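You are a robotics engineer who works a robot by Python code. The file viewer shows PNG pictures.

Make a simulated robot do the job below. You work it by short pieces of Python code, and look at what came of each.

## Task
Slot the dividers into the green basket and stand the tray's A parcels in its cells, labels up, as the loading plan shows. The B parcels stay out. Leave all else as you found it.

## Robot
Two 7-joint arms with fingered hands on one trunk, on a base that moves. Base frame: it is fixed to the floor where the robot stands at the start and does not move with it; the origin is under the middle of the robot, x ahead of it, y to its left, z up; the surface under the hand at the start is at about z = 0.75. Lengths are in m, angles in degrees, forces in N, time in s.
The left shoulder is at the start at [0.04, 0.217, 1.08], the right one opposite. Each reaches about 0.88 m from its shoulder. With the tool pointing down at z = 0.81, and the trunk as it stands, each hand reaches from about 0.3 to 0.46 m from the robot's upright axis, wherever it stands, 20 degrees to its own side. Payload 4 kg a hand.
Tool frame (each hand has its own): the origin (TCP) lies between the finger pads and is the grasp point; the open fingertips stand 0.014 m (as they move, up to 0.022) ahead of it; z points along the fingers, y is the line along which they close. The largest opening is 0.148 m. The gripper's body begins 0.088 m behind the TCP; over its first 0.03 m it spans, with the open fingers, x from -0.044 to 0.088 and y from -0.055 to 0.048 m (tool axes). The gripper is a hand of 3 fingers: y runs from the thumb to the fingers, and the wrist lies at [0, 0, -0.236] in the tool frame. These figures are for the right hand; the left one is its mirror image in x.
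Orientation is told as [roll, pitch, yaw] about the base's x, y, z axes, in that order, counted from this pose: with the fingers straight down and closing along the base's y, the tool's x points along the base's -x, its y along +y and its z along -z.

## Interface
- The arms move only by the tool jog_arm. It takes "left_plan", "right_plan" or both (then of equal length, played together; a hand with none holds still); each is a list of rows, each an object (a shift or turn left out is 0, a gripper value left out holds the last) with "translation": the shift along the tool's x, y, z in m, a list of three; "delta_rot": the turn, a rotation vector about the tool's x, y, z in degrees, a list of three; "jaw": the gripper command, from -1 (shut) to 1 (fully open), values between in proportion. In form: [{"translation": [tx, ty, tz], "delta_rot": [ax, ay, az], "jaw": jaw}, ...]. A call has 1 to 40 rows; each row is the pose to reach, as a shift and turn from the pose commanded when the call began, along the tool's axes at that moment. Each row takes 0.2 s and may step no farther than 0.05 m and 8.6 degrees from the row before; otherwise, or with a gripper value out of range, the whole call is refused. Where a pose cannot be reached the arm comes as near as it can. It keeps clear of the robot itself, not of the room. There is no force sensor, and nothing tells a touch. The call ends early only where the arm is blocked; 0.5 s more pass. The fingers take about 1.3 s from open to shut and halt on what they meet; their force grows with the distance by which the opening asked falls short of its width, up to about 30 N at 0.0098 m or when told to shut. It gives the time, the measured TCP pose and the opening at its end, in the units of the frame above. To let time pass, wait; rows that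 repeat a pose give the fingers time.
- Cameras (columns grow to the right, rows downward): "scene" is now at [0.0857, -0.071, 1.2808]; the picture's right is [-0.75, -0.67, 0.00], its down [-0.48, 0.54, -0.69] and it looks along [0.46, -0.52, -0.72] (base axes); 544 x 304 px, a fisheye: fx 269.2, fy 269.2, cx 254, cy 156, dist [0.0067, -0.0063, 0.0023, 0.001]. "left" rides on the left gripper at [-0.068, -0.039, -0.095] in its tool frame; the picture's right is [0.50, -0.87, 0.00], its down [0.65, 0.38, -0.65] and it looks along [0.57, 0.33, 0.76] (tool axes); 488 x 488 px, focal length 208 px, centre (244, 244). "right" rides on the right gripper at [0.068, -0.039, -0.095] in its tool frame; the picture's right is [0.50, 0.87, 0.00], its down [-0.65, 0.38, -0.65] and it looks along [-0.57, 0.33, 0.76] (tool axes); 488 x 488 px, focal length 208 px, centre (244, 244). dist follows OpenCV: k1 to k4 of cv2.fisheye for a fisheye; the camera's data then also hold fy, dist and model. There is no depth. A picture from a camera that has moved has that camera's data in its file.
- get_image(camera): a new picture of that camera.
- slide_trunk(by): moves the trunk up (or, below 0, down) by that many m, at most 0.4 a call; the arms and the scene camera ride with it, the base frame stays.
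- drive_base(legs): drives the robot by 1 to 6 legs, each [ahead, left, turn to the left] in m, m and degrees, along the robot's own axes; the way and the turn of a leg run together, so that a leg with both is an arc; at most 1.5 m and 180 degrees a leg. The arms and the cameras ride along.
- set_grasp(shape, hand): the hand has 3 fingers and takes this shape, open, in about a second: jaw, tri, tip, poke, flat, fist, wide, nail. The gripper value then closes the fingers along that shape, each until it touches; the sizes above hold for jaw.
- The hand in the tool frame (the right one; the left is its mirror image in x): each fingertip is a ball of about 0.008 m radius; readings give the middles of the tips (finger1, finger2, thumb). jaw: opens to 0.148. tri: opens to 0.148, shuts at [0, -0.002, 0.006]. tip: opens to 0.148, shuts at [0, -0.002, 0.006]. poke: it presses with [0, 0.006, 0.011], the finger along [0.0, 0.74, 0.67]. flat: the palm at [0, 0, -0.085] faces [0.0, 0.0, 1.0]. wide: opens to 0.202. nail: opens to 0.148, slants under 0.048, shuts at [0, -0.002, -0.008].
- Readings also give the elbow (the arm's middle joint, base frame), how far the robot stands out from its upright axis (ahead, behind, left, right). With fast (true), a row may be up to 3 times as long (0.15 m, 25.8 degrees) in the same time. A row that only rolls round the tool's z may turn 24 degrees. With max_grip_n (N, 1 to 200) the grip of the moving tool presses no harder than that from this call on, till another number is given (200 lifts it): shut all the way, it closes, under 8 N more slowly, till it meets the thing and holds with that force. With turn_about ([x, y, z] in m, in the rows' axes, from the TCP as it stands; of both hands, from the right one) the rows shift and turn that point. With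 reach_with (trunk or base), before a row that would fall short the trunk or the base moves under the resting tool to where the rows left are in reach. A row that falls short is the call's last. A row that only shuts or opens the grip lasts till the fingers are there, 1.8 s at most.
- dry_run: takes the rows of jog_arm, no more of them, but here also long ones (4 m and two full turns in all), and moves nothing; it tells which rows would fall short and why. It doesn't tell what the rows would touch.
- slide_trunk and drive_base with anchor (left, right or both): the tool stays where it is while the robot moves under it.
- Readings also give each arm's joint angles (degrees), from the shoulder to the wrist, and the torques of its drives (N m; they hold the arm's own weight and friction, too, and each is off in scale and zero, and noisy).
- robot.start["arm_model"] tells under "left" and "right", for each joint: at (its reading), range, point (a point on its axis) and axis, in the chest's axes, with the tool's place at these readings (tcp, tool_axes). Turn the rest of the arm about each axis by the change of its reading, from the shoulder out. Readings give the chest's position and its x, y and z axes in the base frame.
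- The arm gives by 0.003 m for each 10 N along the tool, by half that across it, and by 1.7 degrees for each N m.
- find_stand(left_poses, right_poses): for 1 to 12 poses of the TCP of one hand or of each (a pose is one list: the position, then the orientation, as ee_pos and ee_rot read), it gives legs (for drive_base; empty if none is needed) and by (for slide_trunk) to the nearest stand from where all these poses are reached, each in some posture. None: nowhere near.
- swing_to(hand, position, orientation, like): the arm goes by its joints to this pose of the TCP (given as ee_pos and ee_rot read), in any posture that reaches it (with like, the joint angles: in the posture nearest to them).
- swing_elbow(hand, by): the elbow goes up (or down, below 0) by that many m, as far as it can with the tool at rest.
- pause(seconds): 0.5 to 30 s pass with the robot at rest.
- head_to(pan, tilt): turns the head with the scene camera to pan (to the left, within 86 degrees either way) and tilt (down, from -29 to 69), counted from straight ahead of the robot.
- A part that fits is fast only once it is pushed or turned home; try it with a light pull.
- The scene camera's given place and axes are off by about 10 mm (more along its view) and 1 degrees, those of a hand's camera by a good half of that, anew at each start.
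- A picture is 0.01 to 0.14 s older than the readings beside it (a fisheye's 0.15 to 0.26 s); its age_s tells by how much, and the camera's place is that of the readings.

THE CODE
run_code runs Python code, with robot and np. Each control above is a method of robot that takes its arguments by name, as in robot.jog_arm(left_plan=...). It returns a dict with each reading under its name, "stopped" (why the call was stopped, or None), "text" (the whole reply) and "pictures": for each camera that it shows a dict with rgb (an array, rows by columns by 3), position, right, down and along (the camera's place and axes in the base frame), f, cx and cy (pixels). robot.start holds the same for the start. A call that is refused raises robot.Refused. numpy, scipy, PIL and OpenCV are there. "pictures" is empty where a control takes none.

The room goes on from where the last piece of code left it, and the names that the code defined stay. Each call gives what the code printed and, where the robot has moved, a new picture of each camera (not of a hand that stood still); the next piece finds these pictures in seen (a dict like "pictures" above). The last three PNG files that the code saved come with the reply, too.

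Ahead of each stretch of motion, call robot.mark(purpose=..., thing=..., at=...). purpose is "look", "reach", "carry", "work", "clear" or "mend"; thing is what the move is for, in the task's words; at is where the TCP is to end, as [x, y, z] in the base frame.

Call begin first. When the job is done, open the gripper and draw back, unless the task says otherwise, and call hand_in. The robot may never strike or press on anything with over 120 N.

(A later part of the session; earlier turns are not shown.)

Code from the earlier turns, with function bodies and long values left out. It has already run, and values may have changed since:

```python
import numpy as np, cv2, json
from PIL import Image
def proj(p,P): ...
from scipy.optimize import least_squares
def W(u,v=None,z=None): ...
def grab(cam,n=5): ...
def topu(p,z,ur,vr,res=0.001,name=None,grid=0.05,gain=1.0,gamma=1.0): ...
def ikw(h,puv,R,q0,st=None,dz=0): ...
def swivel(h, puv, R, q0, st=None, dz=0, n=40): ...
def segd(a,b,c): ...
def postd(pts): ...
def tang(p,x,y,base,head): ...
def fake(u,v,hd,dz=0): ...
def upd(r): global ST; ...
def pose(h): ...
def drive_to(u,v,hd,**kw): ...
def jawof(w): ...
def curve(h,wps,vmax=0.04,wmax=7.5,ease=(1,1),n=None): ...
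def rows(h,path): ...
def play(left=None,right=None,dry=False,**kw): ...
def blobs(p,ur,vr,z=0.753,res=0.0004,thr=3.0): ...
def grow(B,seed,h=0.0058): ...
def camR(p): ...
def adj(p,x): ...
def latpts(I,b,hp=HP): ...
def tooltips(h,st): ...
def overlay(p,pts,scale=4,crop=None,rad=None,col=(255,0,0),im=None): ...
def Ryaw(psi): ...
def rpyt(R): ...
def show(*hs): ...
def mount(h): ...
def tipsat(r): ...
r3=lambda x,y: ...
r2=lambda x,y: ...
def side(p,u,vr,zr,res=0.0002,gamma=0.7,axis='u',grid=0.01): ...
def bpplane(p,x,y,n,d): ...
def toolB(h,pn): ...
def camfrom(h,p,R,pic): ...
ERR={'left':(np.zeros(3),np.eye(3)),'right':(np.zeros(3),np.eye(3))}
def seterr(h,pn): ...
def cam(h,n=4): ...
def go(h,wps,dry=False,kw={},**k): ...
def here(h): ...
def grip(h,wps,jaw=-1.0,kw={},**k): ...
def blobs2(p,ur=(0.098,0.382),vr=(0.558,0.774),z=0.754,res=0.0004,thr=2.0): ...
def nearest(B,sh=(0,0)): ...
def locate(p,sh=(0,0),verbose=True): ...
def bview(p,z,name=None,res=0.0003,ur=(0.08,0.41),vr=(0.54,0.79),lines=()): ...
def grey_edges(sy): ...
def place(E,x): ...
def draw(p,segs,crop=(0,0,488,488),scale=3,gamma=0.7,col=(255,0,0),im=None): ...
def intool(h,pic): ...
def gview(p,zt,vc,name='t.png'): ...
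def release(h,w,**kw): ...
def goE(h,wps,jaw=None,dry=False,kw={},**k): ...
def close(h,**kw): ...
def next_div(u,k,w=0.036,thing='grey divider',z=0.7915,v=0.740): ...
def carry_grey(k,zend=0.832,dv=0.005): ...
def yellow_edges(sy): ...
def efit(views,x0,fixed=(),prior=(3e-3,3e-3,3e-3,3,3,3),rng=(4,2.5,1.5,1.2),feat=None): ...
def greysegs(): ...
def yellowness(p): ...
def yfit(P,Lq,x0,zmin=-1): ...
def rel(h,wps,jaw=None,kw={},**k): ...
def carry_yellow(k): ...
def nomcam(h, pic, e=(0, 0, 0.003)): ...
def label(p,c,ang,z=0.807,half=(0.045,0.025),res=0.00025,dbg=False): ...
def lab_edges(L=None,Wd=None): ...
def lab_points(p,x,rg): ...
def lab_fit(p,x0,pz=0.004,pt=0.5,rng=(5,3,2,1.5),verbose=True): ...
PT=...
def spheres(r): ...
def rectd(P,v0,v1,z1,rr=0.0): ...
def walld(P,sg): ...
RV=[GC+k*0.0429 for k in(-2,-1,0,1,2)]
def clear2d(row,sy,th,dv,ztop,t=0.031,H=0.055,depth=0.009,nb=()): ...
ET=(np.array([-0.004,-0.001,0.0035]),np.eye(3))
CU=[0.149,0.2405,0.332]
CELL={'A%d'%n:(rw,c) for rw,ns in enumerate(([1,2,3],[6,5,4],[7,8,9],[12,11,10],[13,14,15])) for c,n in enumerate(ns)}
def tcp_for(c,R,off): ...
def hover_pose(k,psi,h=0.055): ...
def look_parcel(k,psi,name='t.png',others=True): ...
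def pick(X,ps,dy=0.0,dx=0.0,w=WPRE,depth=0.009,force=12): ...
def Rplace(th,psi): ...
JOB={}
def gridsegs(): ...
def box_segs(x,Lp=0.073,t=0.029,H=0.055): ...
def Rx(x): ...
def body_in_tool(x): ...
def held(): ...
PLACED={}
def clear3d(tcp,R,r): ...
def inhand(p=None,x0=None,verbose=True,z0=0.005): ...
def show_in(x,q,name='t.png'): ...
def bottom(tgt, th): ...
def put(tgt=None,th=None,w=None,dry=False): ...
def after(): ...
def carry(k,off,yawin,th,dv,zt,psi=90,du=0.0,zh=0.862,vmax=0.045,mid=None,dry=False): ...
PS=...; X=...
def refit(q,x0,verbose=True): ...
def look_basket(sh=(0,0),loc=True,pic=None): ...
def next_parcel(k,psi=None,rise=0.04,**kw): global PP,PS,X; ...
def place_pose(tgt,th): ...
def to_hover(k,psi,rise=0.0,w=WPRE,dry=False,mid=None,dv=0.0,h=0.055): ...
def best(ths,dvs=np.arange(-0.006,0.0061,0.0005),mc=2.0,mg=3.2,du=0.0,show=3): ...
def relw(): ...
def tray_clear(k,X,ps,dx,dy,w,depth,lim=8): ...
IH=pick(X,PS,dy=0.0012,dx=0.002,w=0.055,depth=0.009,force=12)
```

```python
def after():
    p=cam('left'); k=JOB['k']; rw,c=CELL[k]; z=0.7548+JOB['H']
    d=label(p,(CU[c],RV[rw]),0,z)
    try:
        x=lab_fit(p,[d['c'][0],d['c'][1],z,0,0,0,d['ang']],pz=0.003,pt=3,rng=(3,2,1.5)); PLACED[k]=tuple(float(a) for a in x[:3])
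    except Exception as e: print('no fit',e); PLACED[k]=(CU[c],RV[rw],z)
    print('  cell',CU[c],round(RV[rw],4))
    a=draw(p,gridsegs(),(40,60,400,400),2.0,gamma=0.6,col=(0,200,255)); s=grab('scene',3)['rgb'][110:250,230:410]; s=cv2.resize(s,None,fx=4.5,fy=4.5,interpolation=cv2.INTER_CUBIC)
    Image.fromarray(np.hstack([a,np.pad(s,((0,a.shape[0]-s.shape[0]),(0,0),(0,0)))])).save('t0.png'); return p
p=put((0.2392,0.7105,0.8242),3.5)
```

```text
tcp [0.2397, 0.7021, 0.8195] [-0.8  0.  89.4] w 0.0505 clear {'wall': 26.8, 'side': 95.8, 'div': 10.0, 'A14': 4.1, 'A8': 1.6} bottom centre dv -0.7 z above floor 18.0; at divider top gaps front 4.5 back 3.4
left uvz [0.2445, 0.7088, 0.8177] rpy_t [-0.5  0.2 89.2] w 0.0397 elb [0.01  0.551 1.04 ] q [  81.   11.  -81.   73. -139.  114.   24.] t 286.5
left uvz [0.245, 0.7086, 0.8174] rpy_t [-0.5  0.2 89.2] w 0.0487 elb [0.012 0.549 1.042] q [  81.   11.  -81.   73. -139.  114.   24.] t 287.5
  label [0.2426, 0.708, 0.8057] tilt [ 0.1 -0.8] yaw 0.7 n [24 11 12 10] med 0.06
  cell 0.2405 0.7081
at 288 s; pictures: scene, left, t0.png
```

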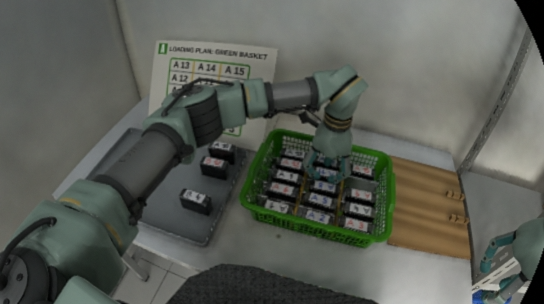

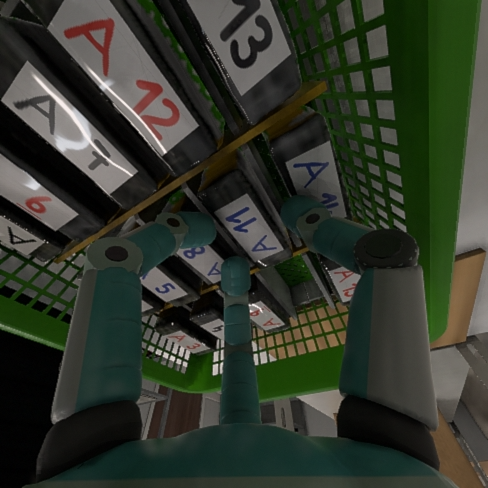

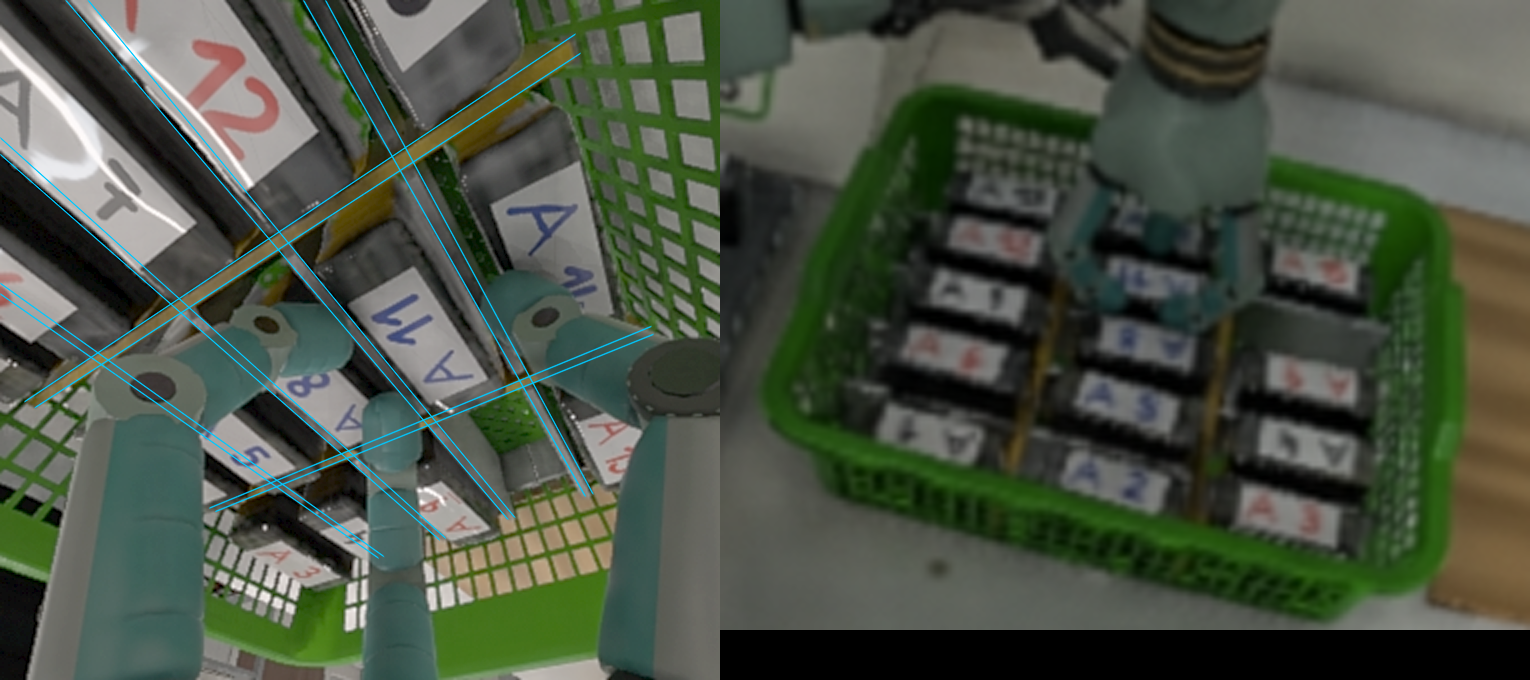

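```python
g=grab('left',1); sc=grab('scene',5)
c1=camfrom('left',W(-0.1736,0.6623,0.866),Ryaw(178.5),g); c2=camfrom('left',W(-0.175,0.6708,0.8059),Ryaw(183.2),g); c3=camfrom('left',W(-0.3556,0.6291,0.8669),Ryaw(157.8),g)
def tri(obs,x0):
    s=least_squares(lambda x:np.concatenate([proj(c,W(*x)[None])[0]-np.array(q) for c,q in obs]),x0); return s.x.round(4),np.abs(s.fun).max().round(1)
br=tri([(c1,(207,308)),(c2,(184,343)),(c3,(210,352))],[-0.05,0.8,0.8]); bl=tri([(c1,(418,234)),(c2,(440,282)),(c3,(315,289))],[-0.25,0.8,0.8]); print(br,bl)
print(proj(sc,W(*br[0])[None]),proj(sc,W(*bl[0])[None]))
for nm,px,u in(('TR',(251,63),br[0][0]),):
    s=least_squares(lambda x:proj(sc,W(u,x[0],x[1])[None])[0]-np.array(px),[0.85,0.95]); print(nm,s.x)
Image.fromarray(cv2.resize(sc['rgb'][20:200,130:330],None,fx=5,fy=5,interpolation=cv2.INTER_CUBIC)).save('t.png')
```

```text
(array([-0.024,  0.802,  0.783]), np.float64(1.4)) (array([-0.298,  0.8  ,  0.789]), np.float64(4.0))
[[240.144 134.768]] [[163.796 116.137]]
TR [0.898 0.971]
at 288 s; pictures: t.png
```

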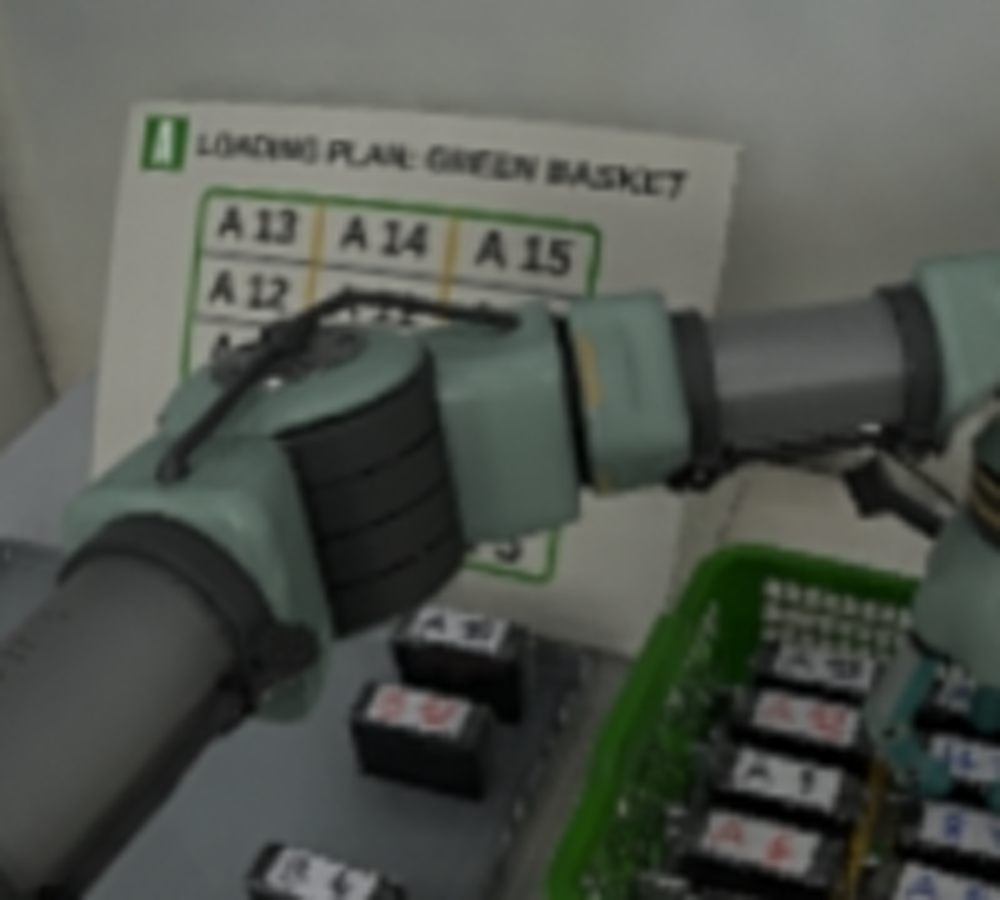

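```python
PT['A10']=(-0.042,0.7155,0.811,3)
next_parcel('A10',w=0.054)
```

```text
left uvz [-0.0367, 0.7075, 0.8644] rpy_t [-0.1 -0.4 92.9] w 0.0533 elb [-0.194  0.472  1.082] q [  87.   45.  -83.   84. -132.  115.    5.] t 290.7
  label [-0.0398, 0.7145, 0.8106] tilt [ 0.2 -0.7] yaw 3.2 n [24 24 14 14] med 0.07
  was (-0.042, 0.7155, 0.811, 3) tcp [-0.0407, 0.7065, 0.8679]
at 291 s; pictures: scene, left, t.png
```

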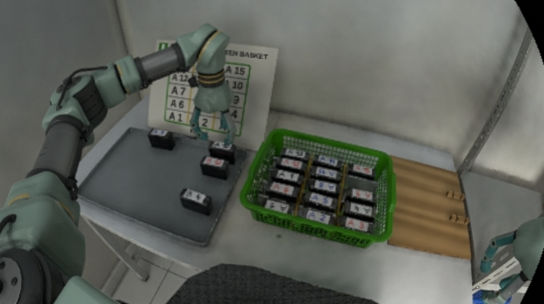

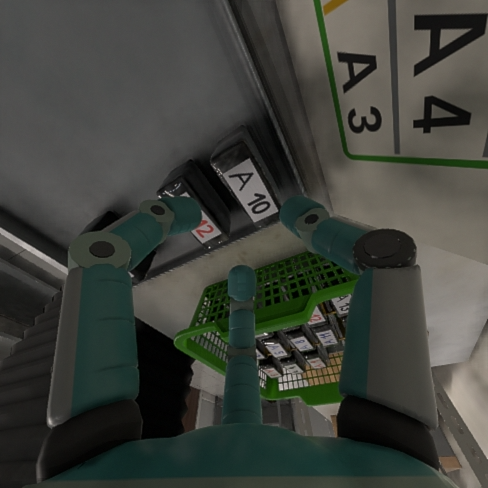

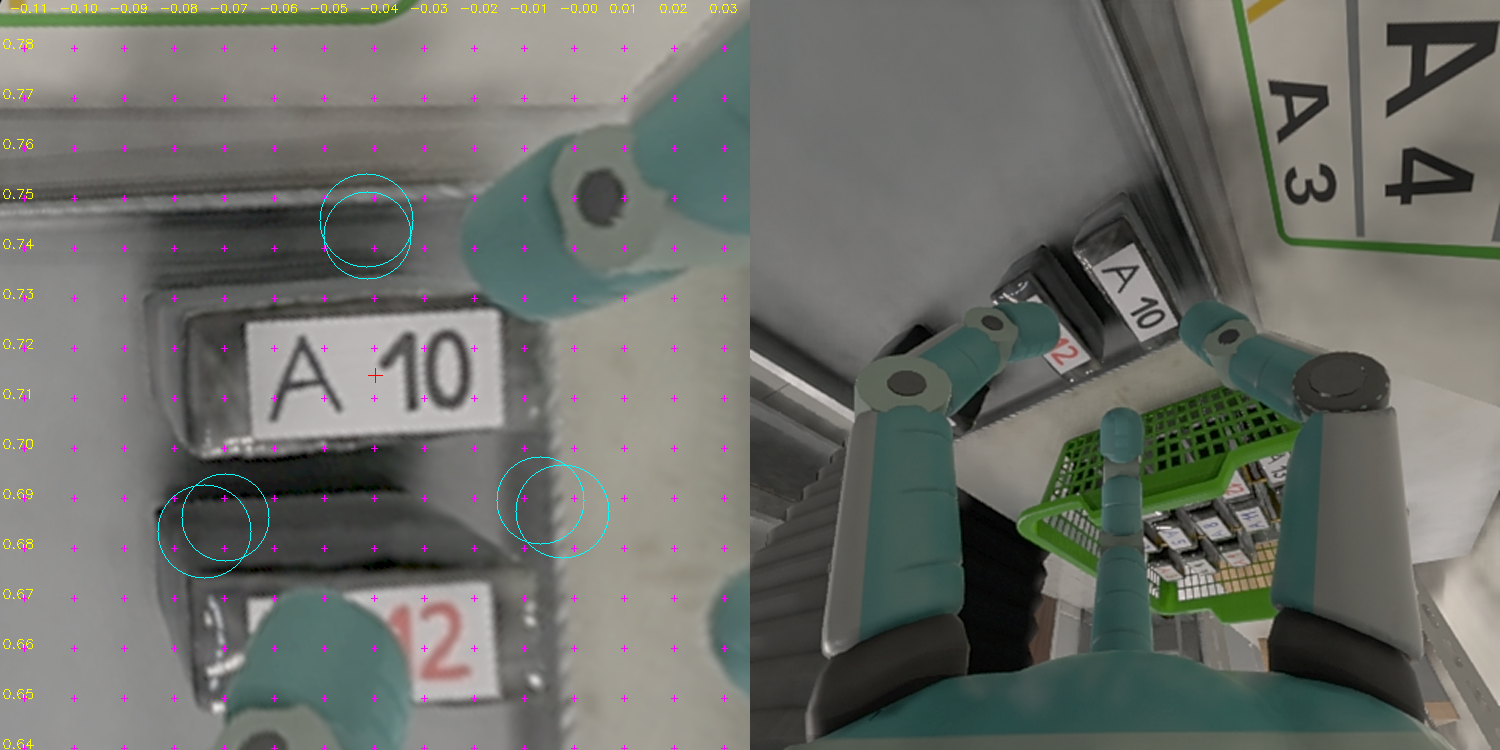

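```python
IH=pick(X,PS,dy=0.001,dx=0.001,w=0.053,depth=0.009,force=12)
```

```text
left uvz [-0.036, 0.7084, 0.8033] rpy_t [ 0.3  0.3 93. ] w 0.0406 elb [-0.186  0.471  1.046] q [  78.   44.  -80.   82. -134.  110.    6.] t 293.0
[[-0.0185, 0.0135, 0.0038], [0.0189, 0.0148, 0.0045], [0.0002, -0.0284, 0.0055]]
  label [0.0002, 0.0047, 0.0048] tilt [-1.7 -1. ] yaw -1.3 n [21 24 12 14] med 0.06
at 293 s; pictures: scene, left, t.png
```

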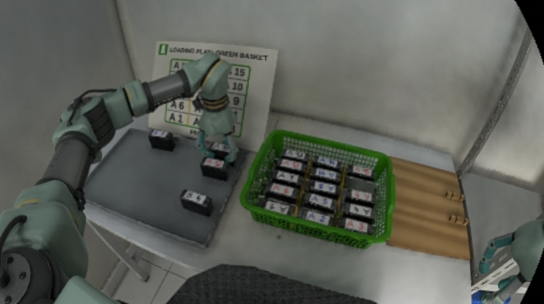

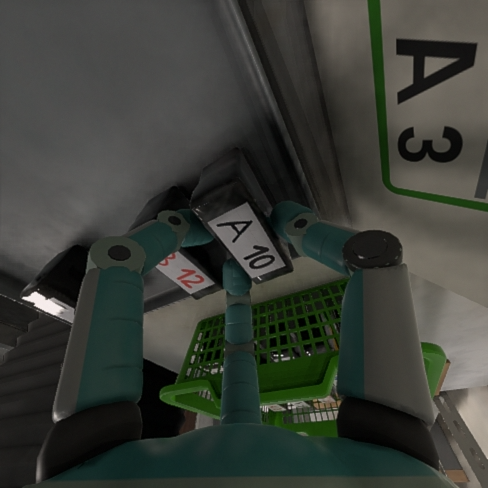

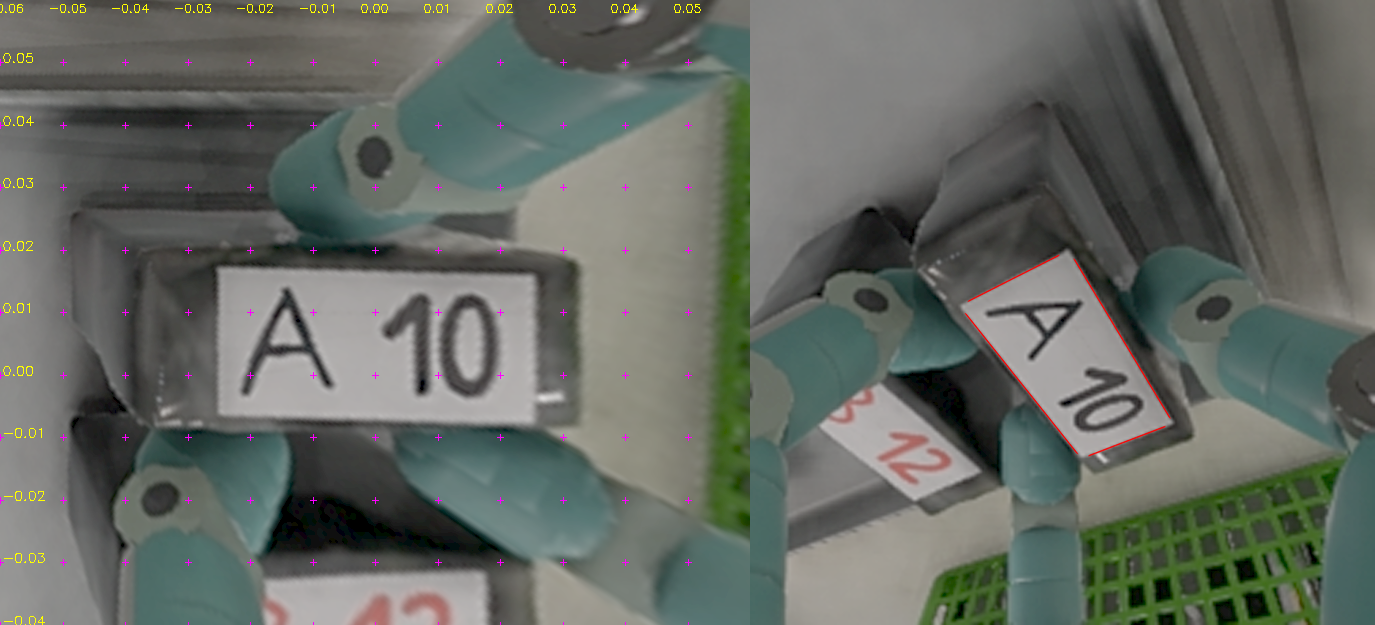

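```python
EL=(np.array([-0.0075,-0.004,0.0028]),np.eye(3))
if carry('A10',off=(-0.003,-0.007,-0.005),yawin=-0.3,th=-0.5,dv=0.0012,zt=0.826,zh=0.867,du=-0.0015):
    JOB.update(bo=(-0.003,0.001,1.0),x=IH,H=0.0535,t=0.029)
    pic0=cam('left'); E0=ERR['left']
    p=look_basket(pic=pic0)
    TG,TH=best([0,2,4],mc=1.5,mg=3.0,du=-0.0015)
```

```text
left uvz [0.3403, 0.7081, 0.8568] rpy_t [-1.   0.  90.6] w 0.0388 elb [0.105 0.545 1.078] q [  86.   -4.  -82.   57. -138.  116.   25.] t 296.2
locate: n 2 of 3 rms 0.04 shift mm [ 0.01   0.603 -0.766] deg [ 0.007  0.002 -0.014] i 11.0 11.0 j 6.0 8.0
left tool in basket frame [0.3328, 0.7047, 0.8588] [-1.01 -0.   90.64] err mm [-7.502 -3.402  2.027] [ 0.007  0.002 -0.014]
  label [0.0006, 0.0049, 0.005] tilt [-2.8 -0.3] yaw -0.8 n [24 24 12 11] med 0.08
  in-hand change mm/deg [0.4 0.2 0.3] [-1.1  0.6  0.5] [[-0.0165, 0.0149, 0.0032], [0.0156, 0.0155, 0.0029], [0.0006, -0.0286, 0.0063]]
  held [0.3303, 0.7105, 0.8639, -1.8217, -0.3545, 0.8611] target [0.3305, 0.7093, 0.826]
[0.3305, 0.7111, 0.8248] 2
  tcp [0.3329, 0.7052, 0.8197] [-0.8  0.2 89.8] w 0.0497 clear {'wall': 24.5, 'side': 5.7, 'div': 10.1, 'A15': 1.6, 'A9': 1.7} bottom centre dv 1.1 z above floor 16.0; at divider top gaps front 6.9 back 3.1
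[0.3305, 0.7106, 0.8253] 2
  tcp [0.3329, 0.7047, 0.8202] [-0.8  0.2 89.8] w 0.0497 clear {'wall': 25.2, 'side': 5.9, 'div': 10.6, 'A15': 2.2, 'A9': 1.7} bottom centre dv 0.6 z above floor 16.5; at divider top gaps front 6.4 back 3.6
[0.3305, 0.7101, 0.8258] 2
  tcp [0.3329, 0.7042, 0.8207] [-0.8  0.2 89.8] w 0.0497 clear {'wall': 25.9, 'side': 6.0, 'div': 11.1, 'A15': 2.7, 'A9': 1.7} bottom centre dv 0.1 z above floor 17.0; at divider top gaps front 5.9 back 4.1
at 296 s; pictures: scene, left, t.png
```

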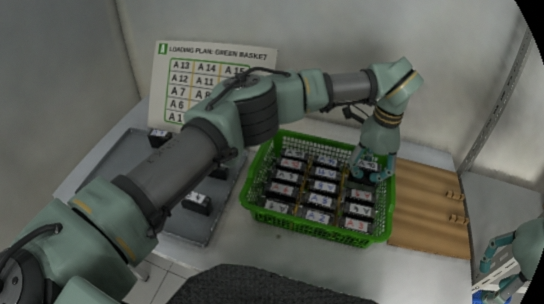

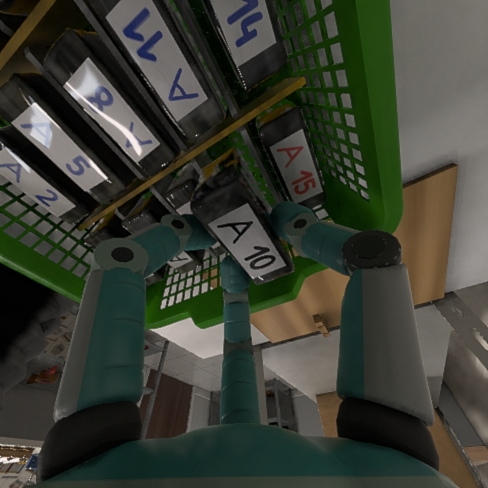

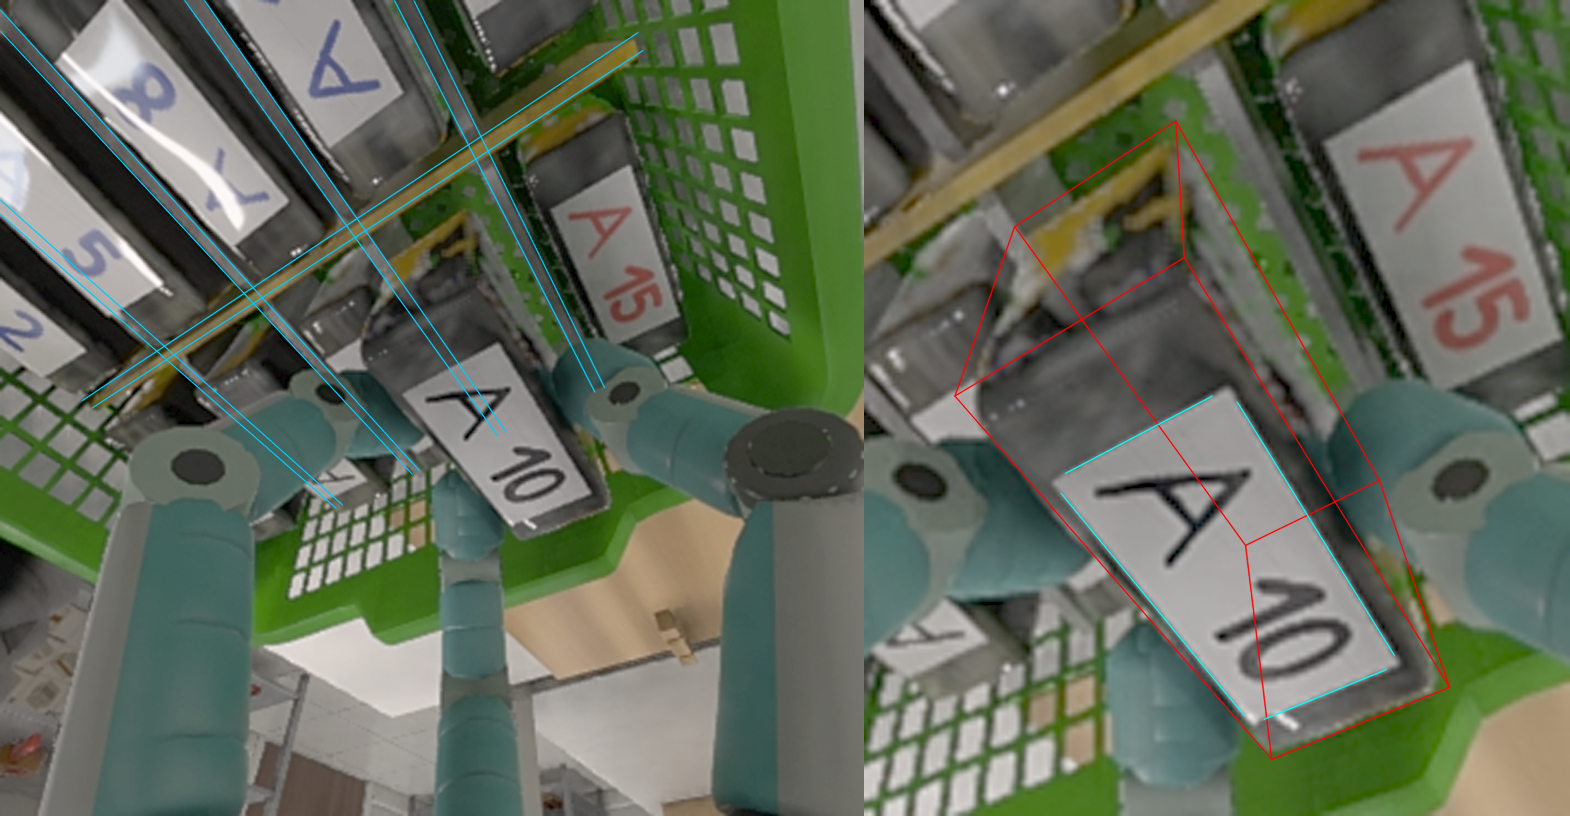

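```python
x=lab_fit(p,list(PLACED['A15'])+[0,0,0,-0.7],pz=0.003,pt=2,rng=(4,3,2,1.5)); d=x[:3]-np.array(PLACED['A15']); print('A15 diff mm',d*1000)
if np.abs(d[:2]).max()<0.002 and abs(d[2])<0.003:
    p=put((0.3305,0.7099,0.826),2)
```

```text
label [0.3347, 0.7515, 0.8028] tilt [ 0.3 -1. ] yaw -0.7 n [ 6 23 14  7] med 0.06
A15 diff mm [-0.054 -0.051 -0.795]
  tcp [0.3329, 0.704, 0.8209] [-0.8  0.2 89.8] w 0.0497 clear {'wall': 26.2, 'side': 6.1, 'div': 11.3, 'A15': 2.9, 'A9': 1.7} bottom centre dv -0.1 z above floor 17.2; at divider top gaps front 5.7 back 4.3
left uvz [0.3396, 0.7072, 0.8203] rpy_t [-0.4  0.  89.6] w 0.0388 elb [0.106 0.546 1.055] q [  82.   -4.  -82.   57. -138.  112.   25.] t 298.5
left uvz [0.3394, 0.7072, 0.8208] rpy_t [-0.4  0.  89.6] w 0.0501 elb [0.106 0.546 1.055] q [  82.   -4.  -82.   57. -138.  112.   25.] t 299.5
  label [0.334, 0.7087, 0.8087] tilt [ 0.3 -0.6] yaw -0.7 n [24 24 14 14] med 0.05
  cell 0.332 0.7081
at 300 s; pictures: scene, left, t0.png
```

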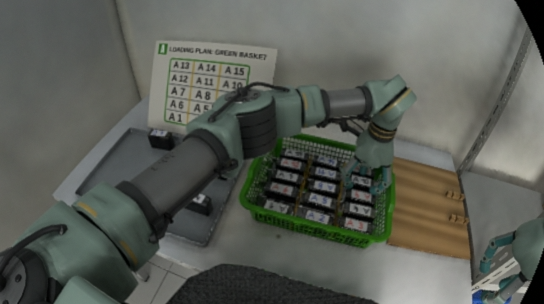

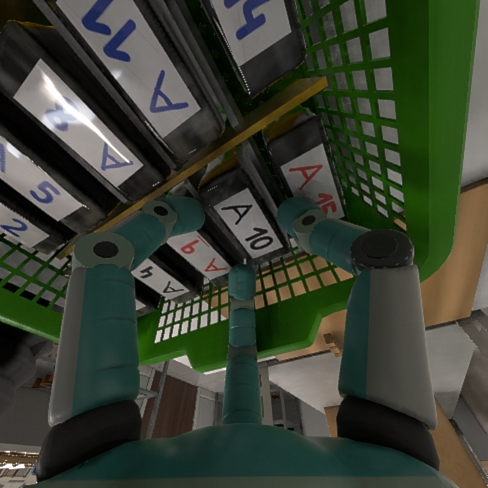

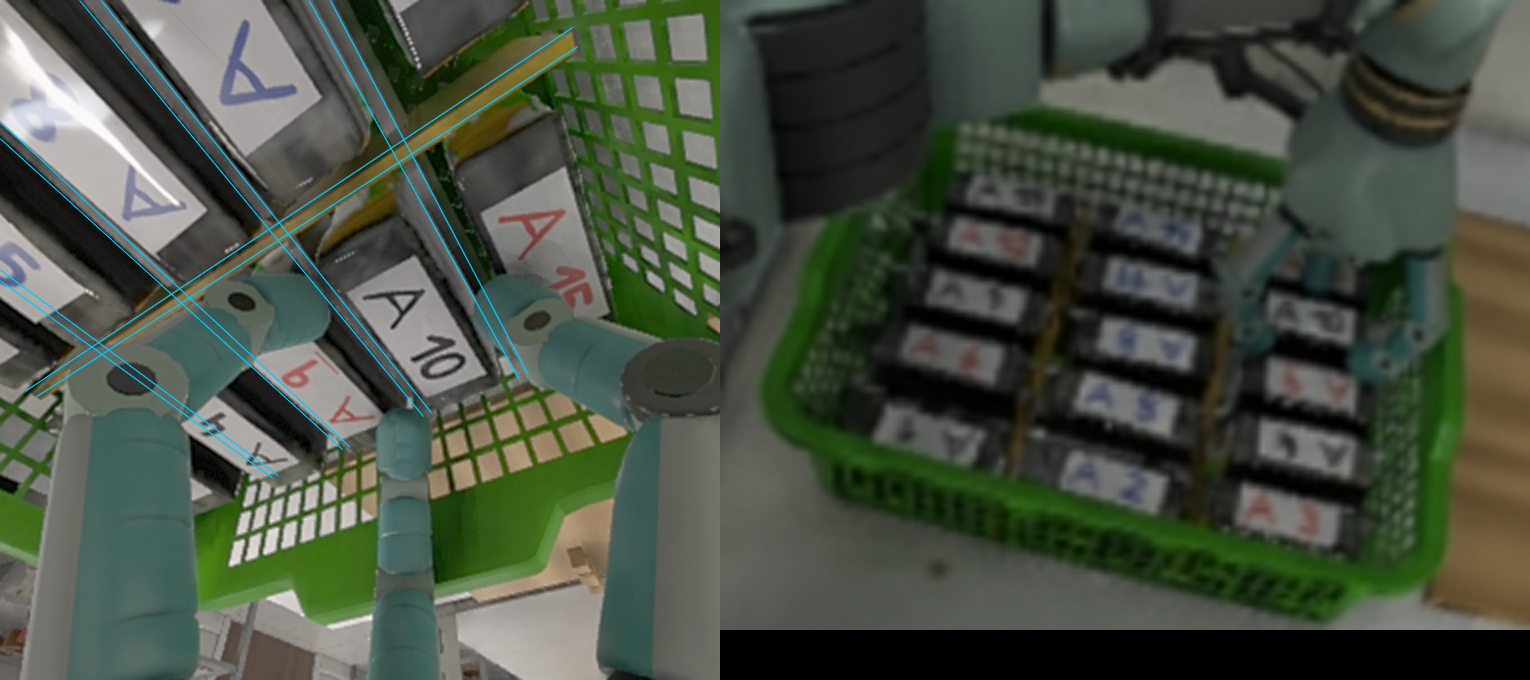

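```python
h0=here('left'); E=ERR['left']; end=np.array([-0.03,0.56,0.965])
wp=[(h0+[0,0,0.04],None,None,E),(h0+[-0.025,-0.008,0.085],None,None,E),((0.16,0.64,0.95),105,0.3,E),(end,125,1.0,ET)]
s=goE('left',wp,vmax=0.045,wmax=8,ease=(1,1.5),dry=True); print(s[:120])
if s.startswith('every row'):
    robot.mark(purpose='clear',thing='green basket',at=W(end).tolist())
    goE('left',wp,vmax=0.045,wmax=8,ease=(1,1.5))
    p=cam('left',6); a=topu(p,0.807,(0.05,0.43),(0.52,0.81),0.0003,None,0,gamma=0.65); Image.fromarray(a).save('t.png')
    sc=grab('scene',8); Image.fromarray(cv2.resize(sc['rgb'][20:270,50:490],None,fx=4,fy=4,interpolation=cv2.INTER_CUBIC)).save('t0.png')
```

```text
every row is in reach
left fingertips at the last pose, as now bent (base frame): [[0.502, -0.171, 0.954], [0.514, -0.22
left uvz [-0.0273, 0.5596, 0.9615] rpy_t [ -0.2   0.1 124.9] w 0.1478 elb [-0.25   0.411  1.109] q [  91.   58.  -70.  119. -132.  137.   47.] t 302.9
at 303 s; pictures: scene, left, t.png, t0.png
```

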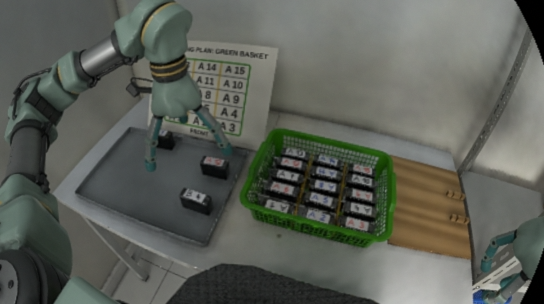

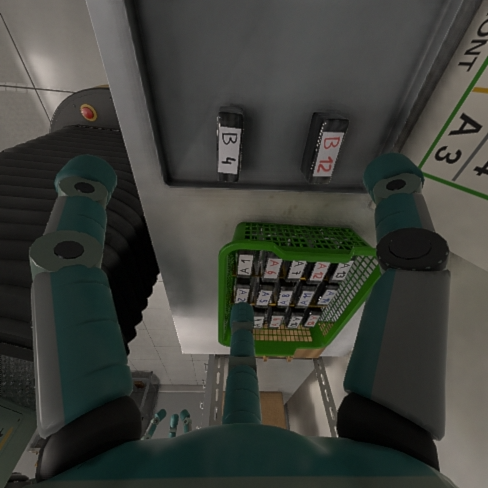

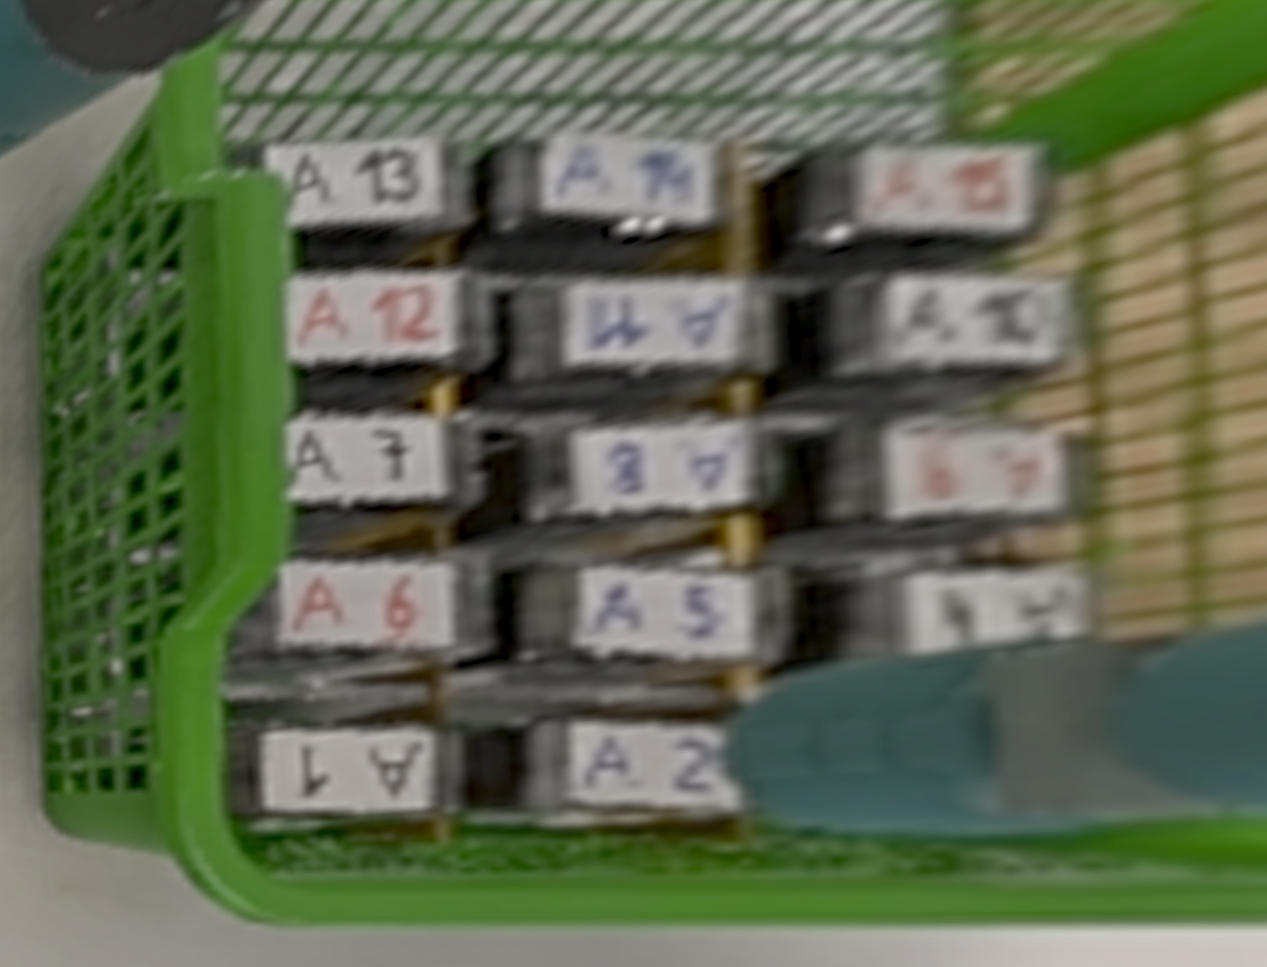

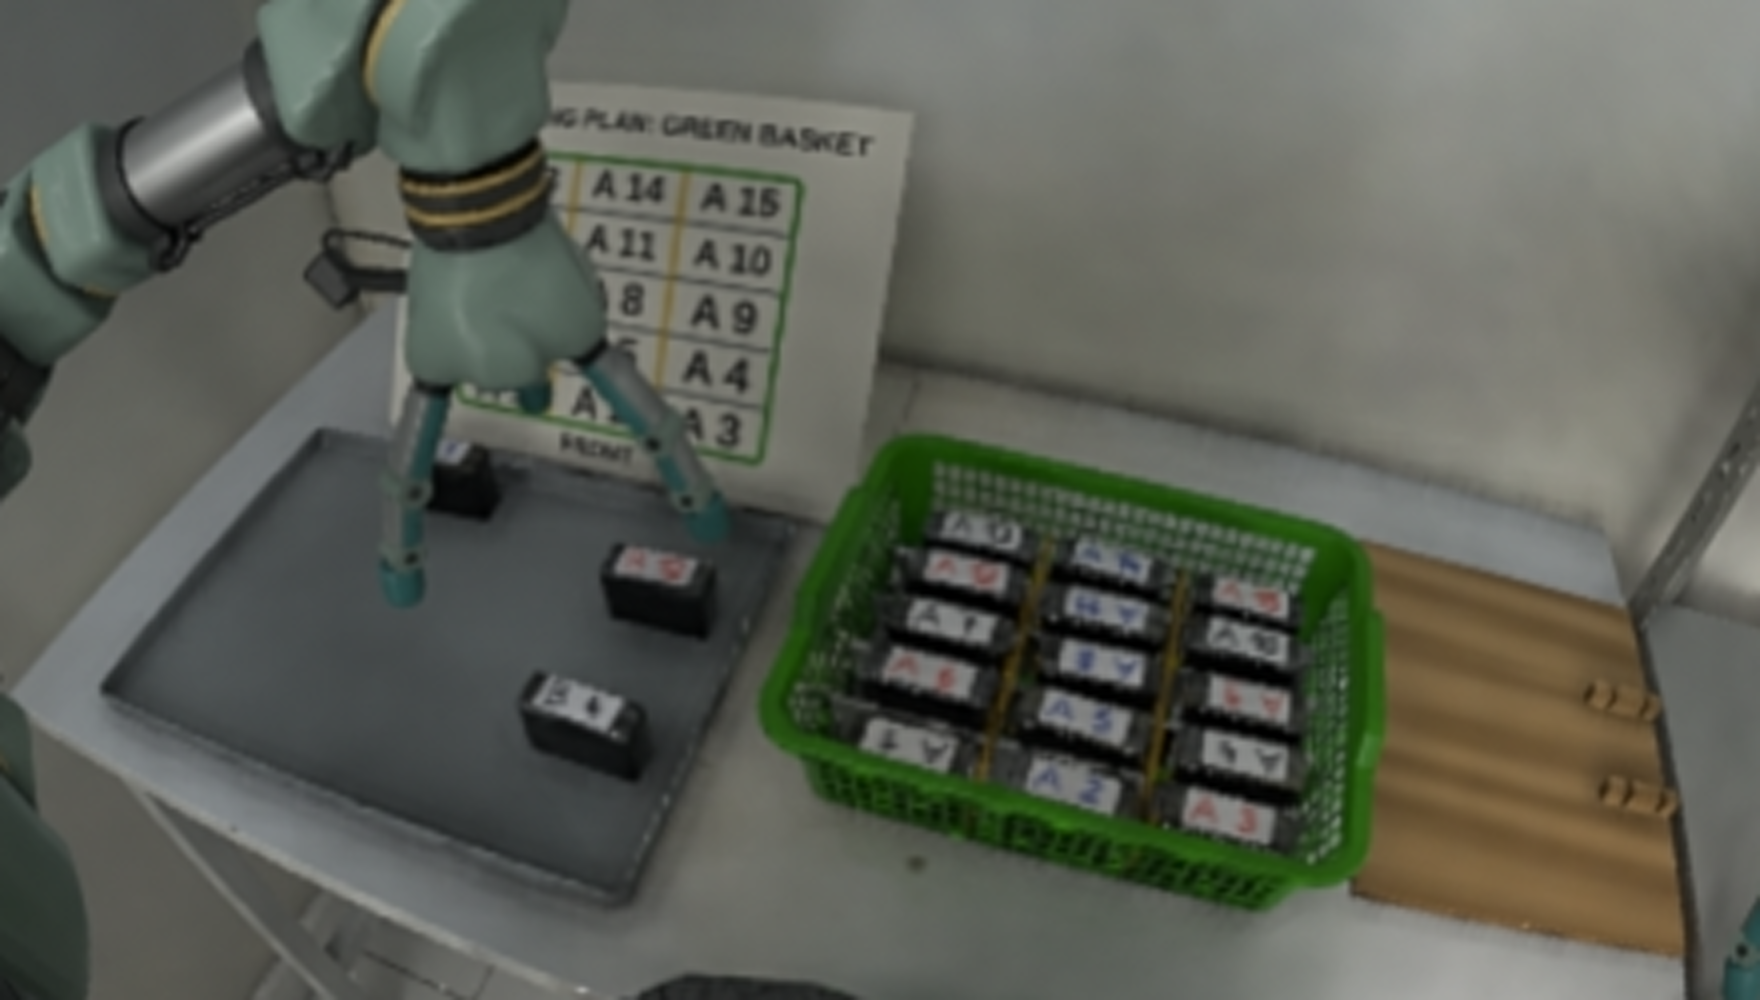

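Request:
hand_in()

```text
Handed in.
```

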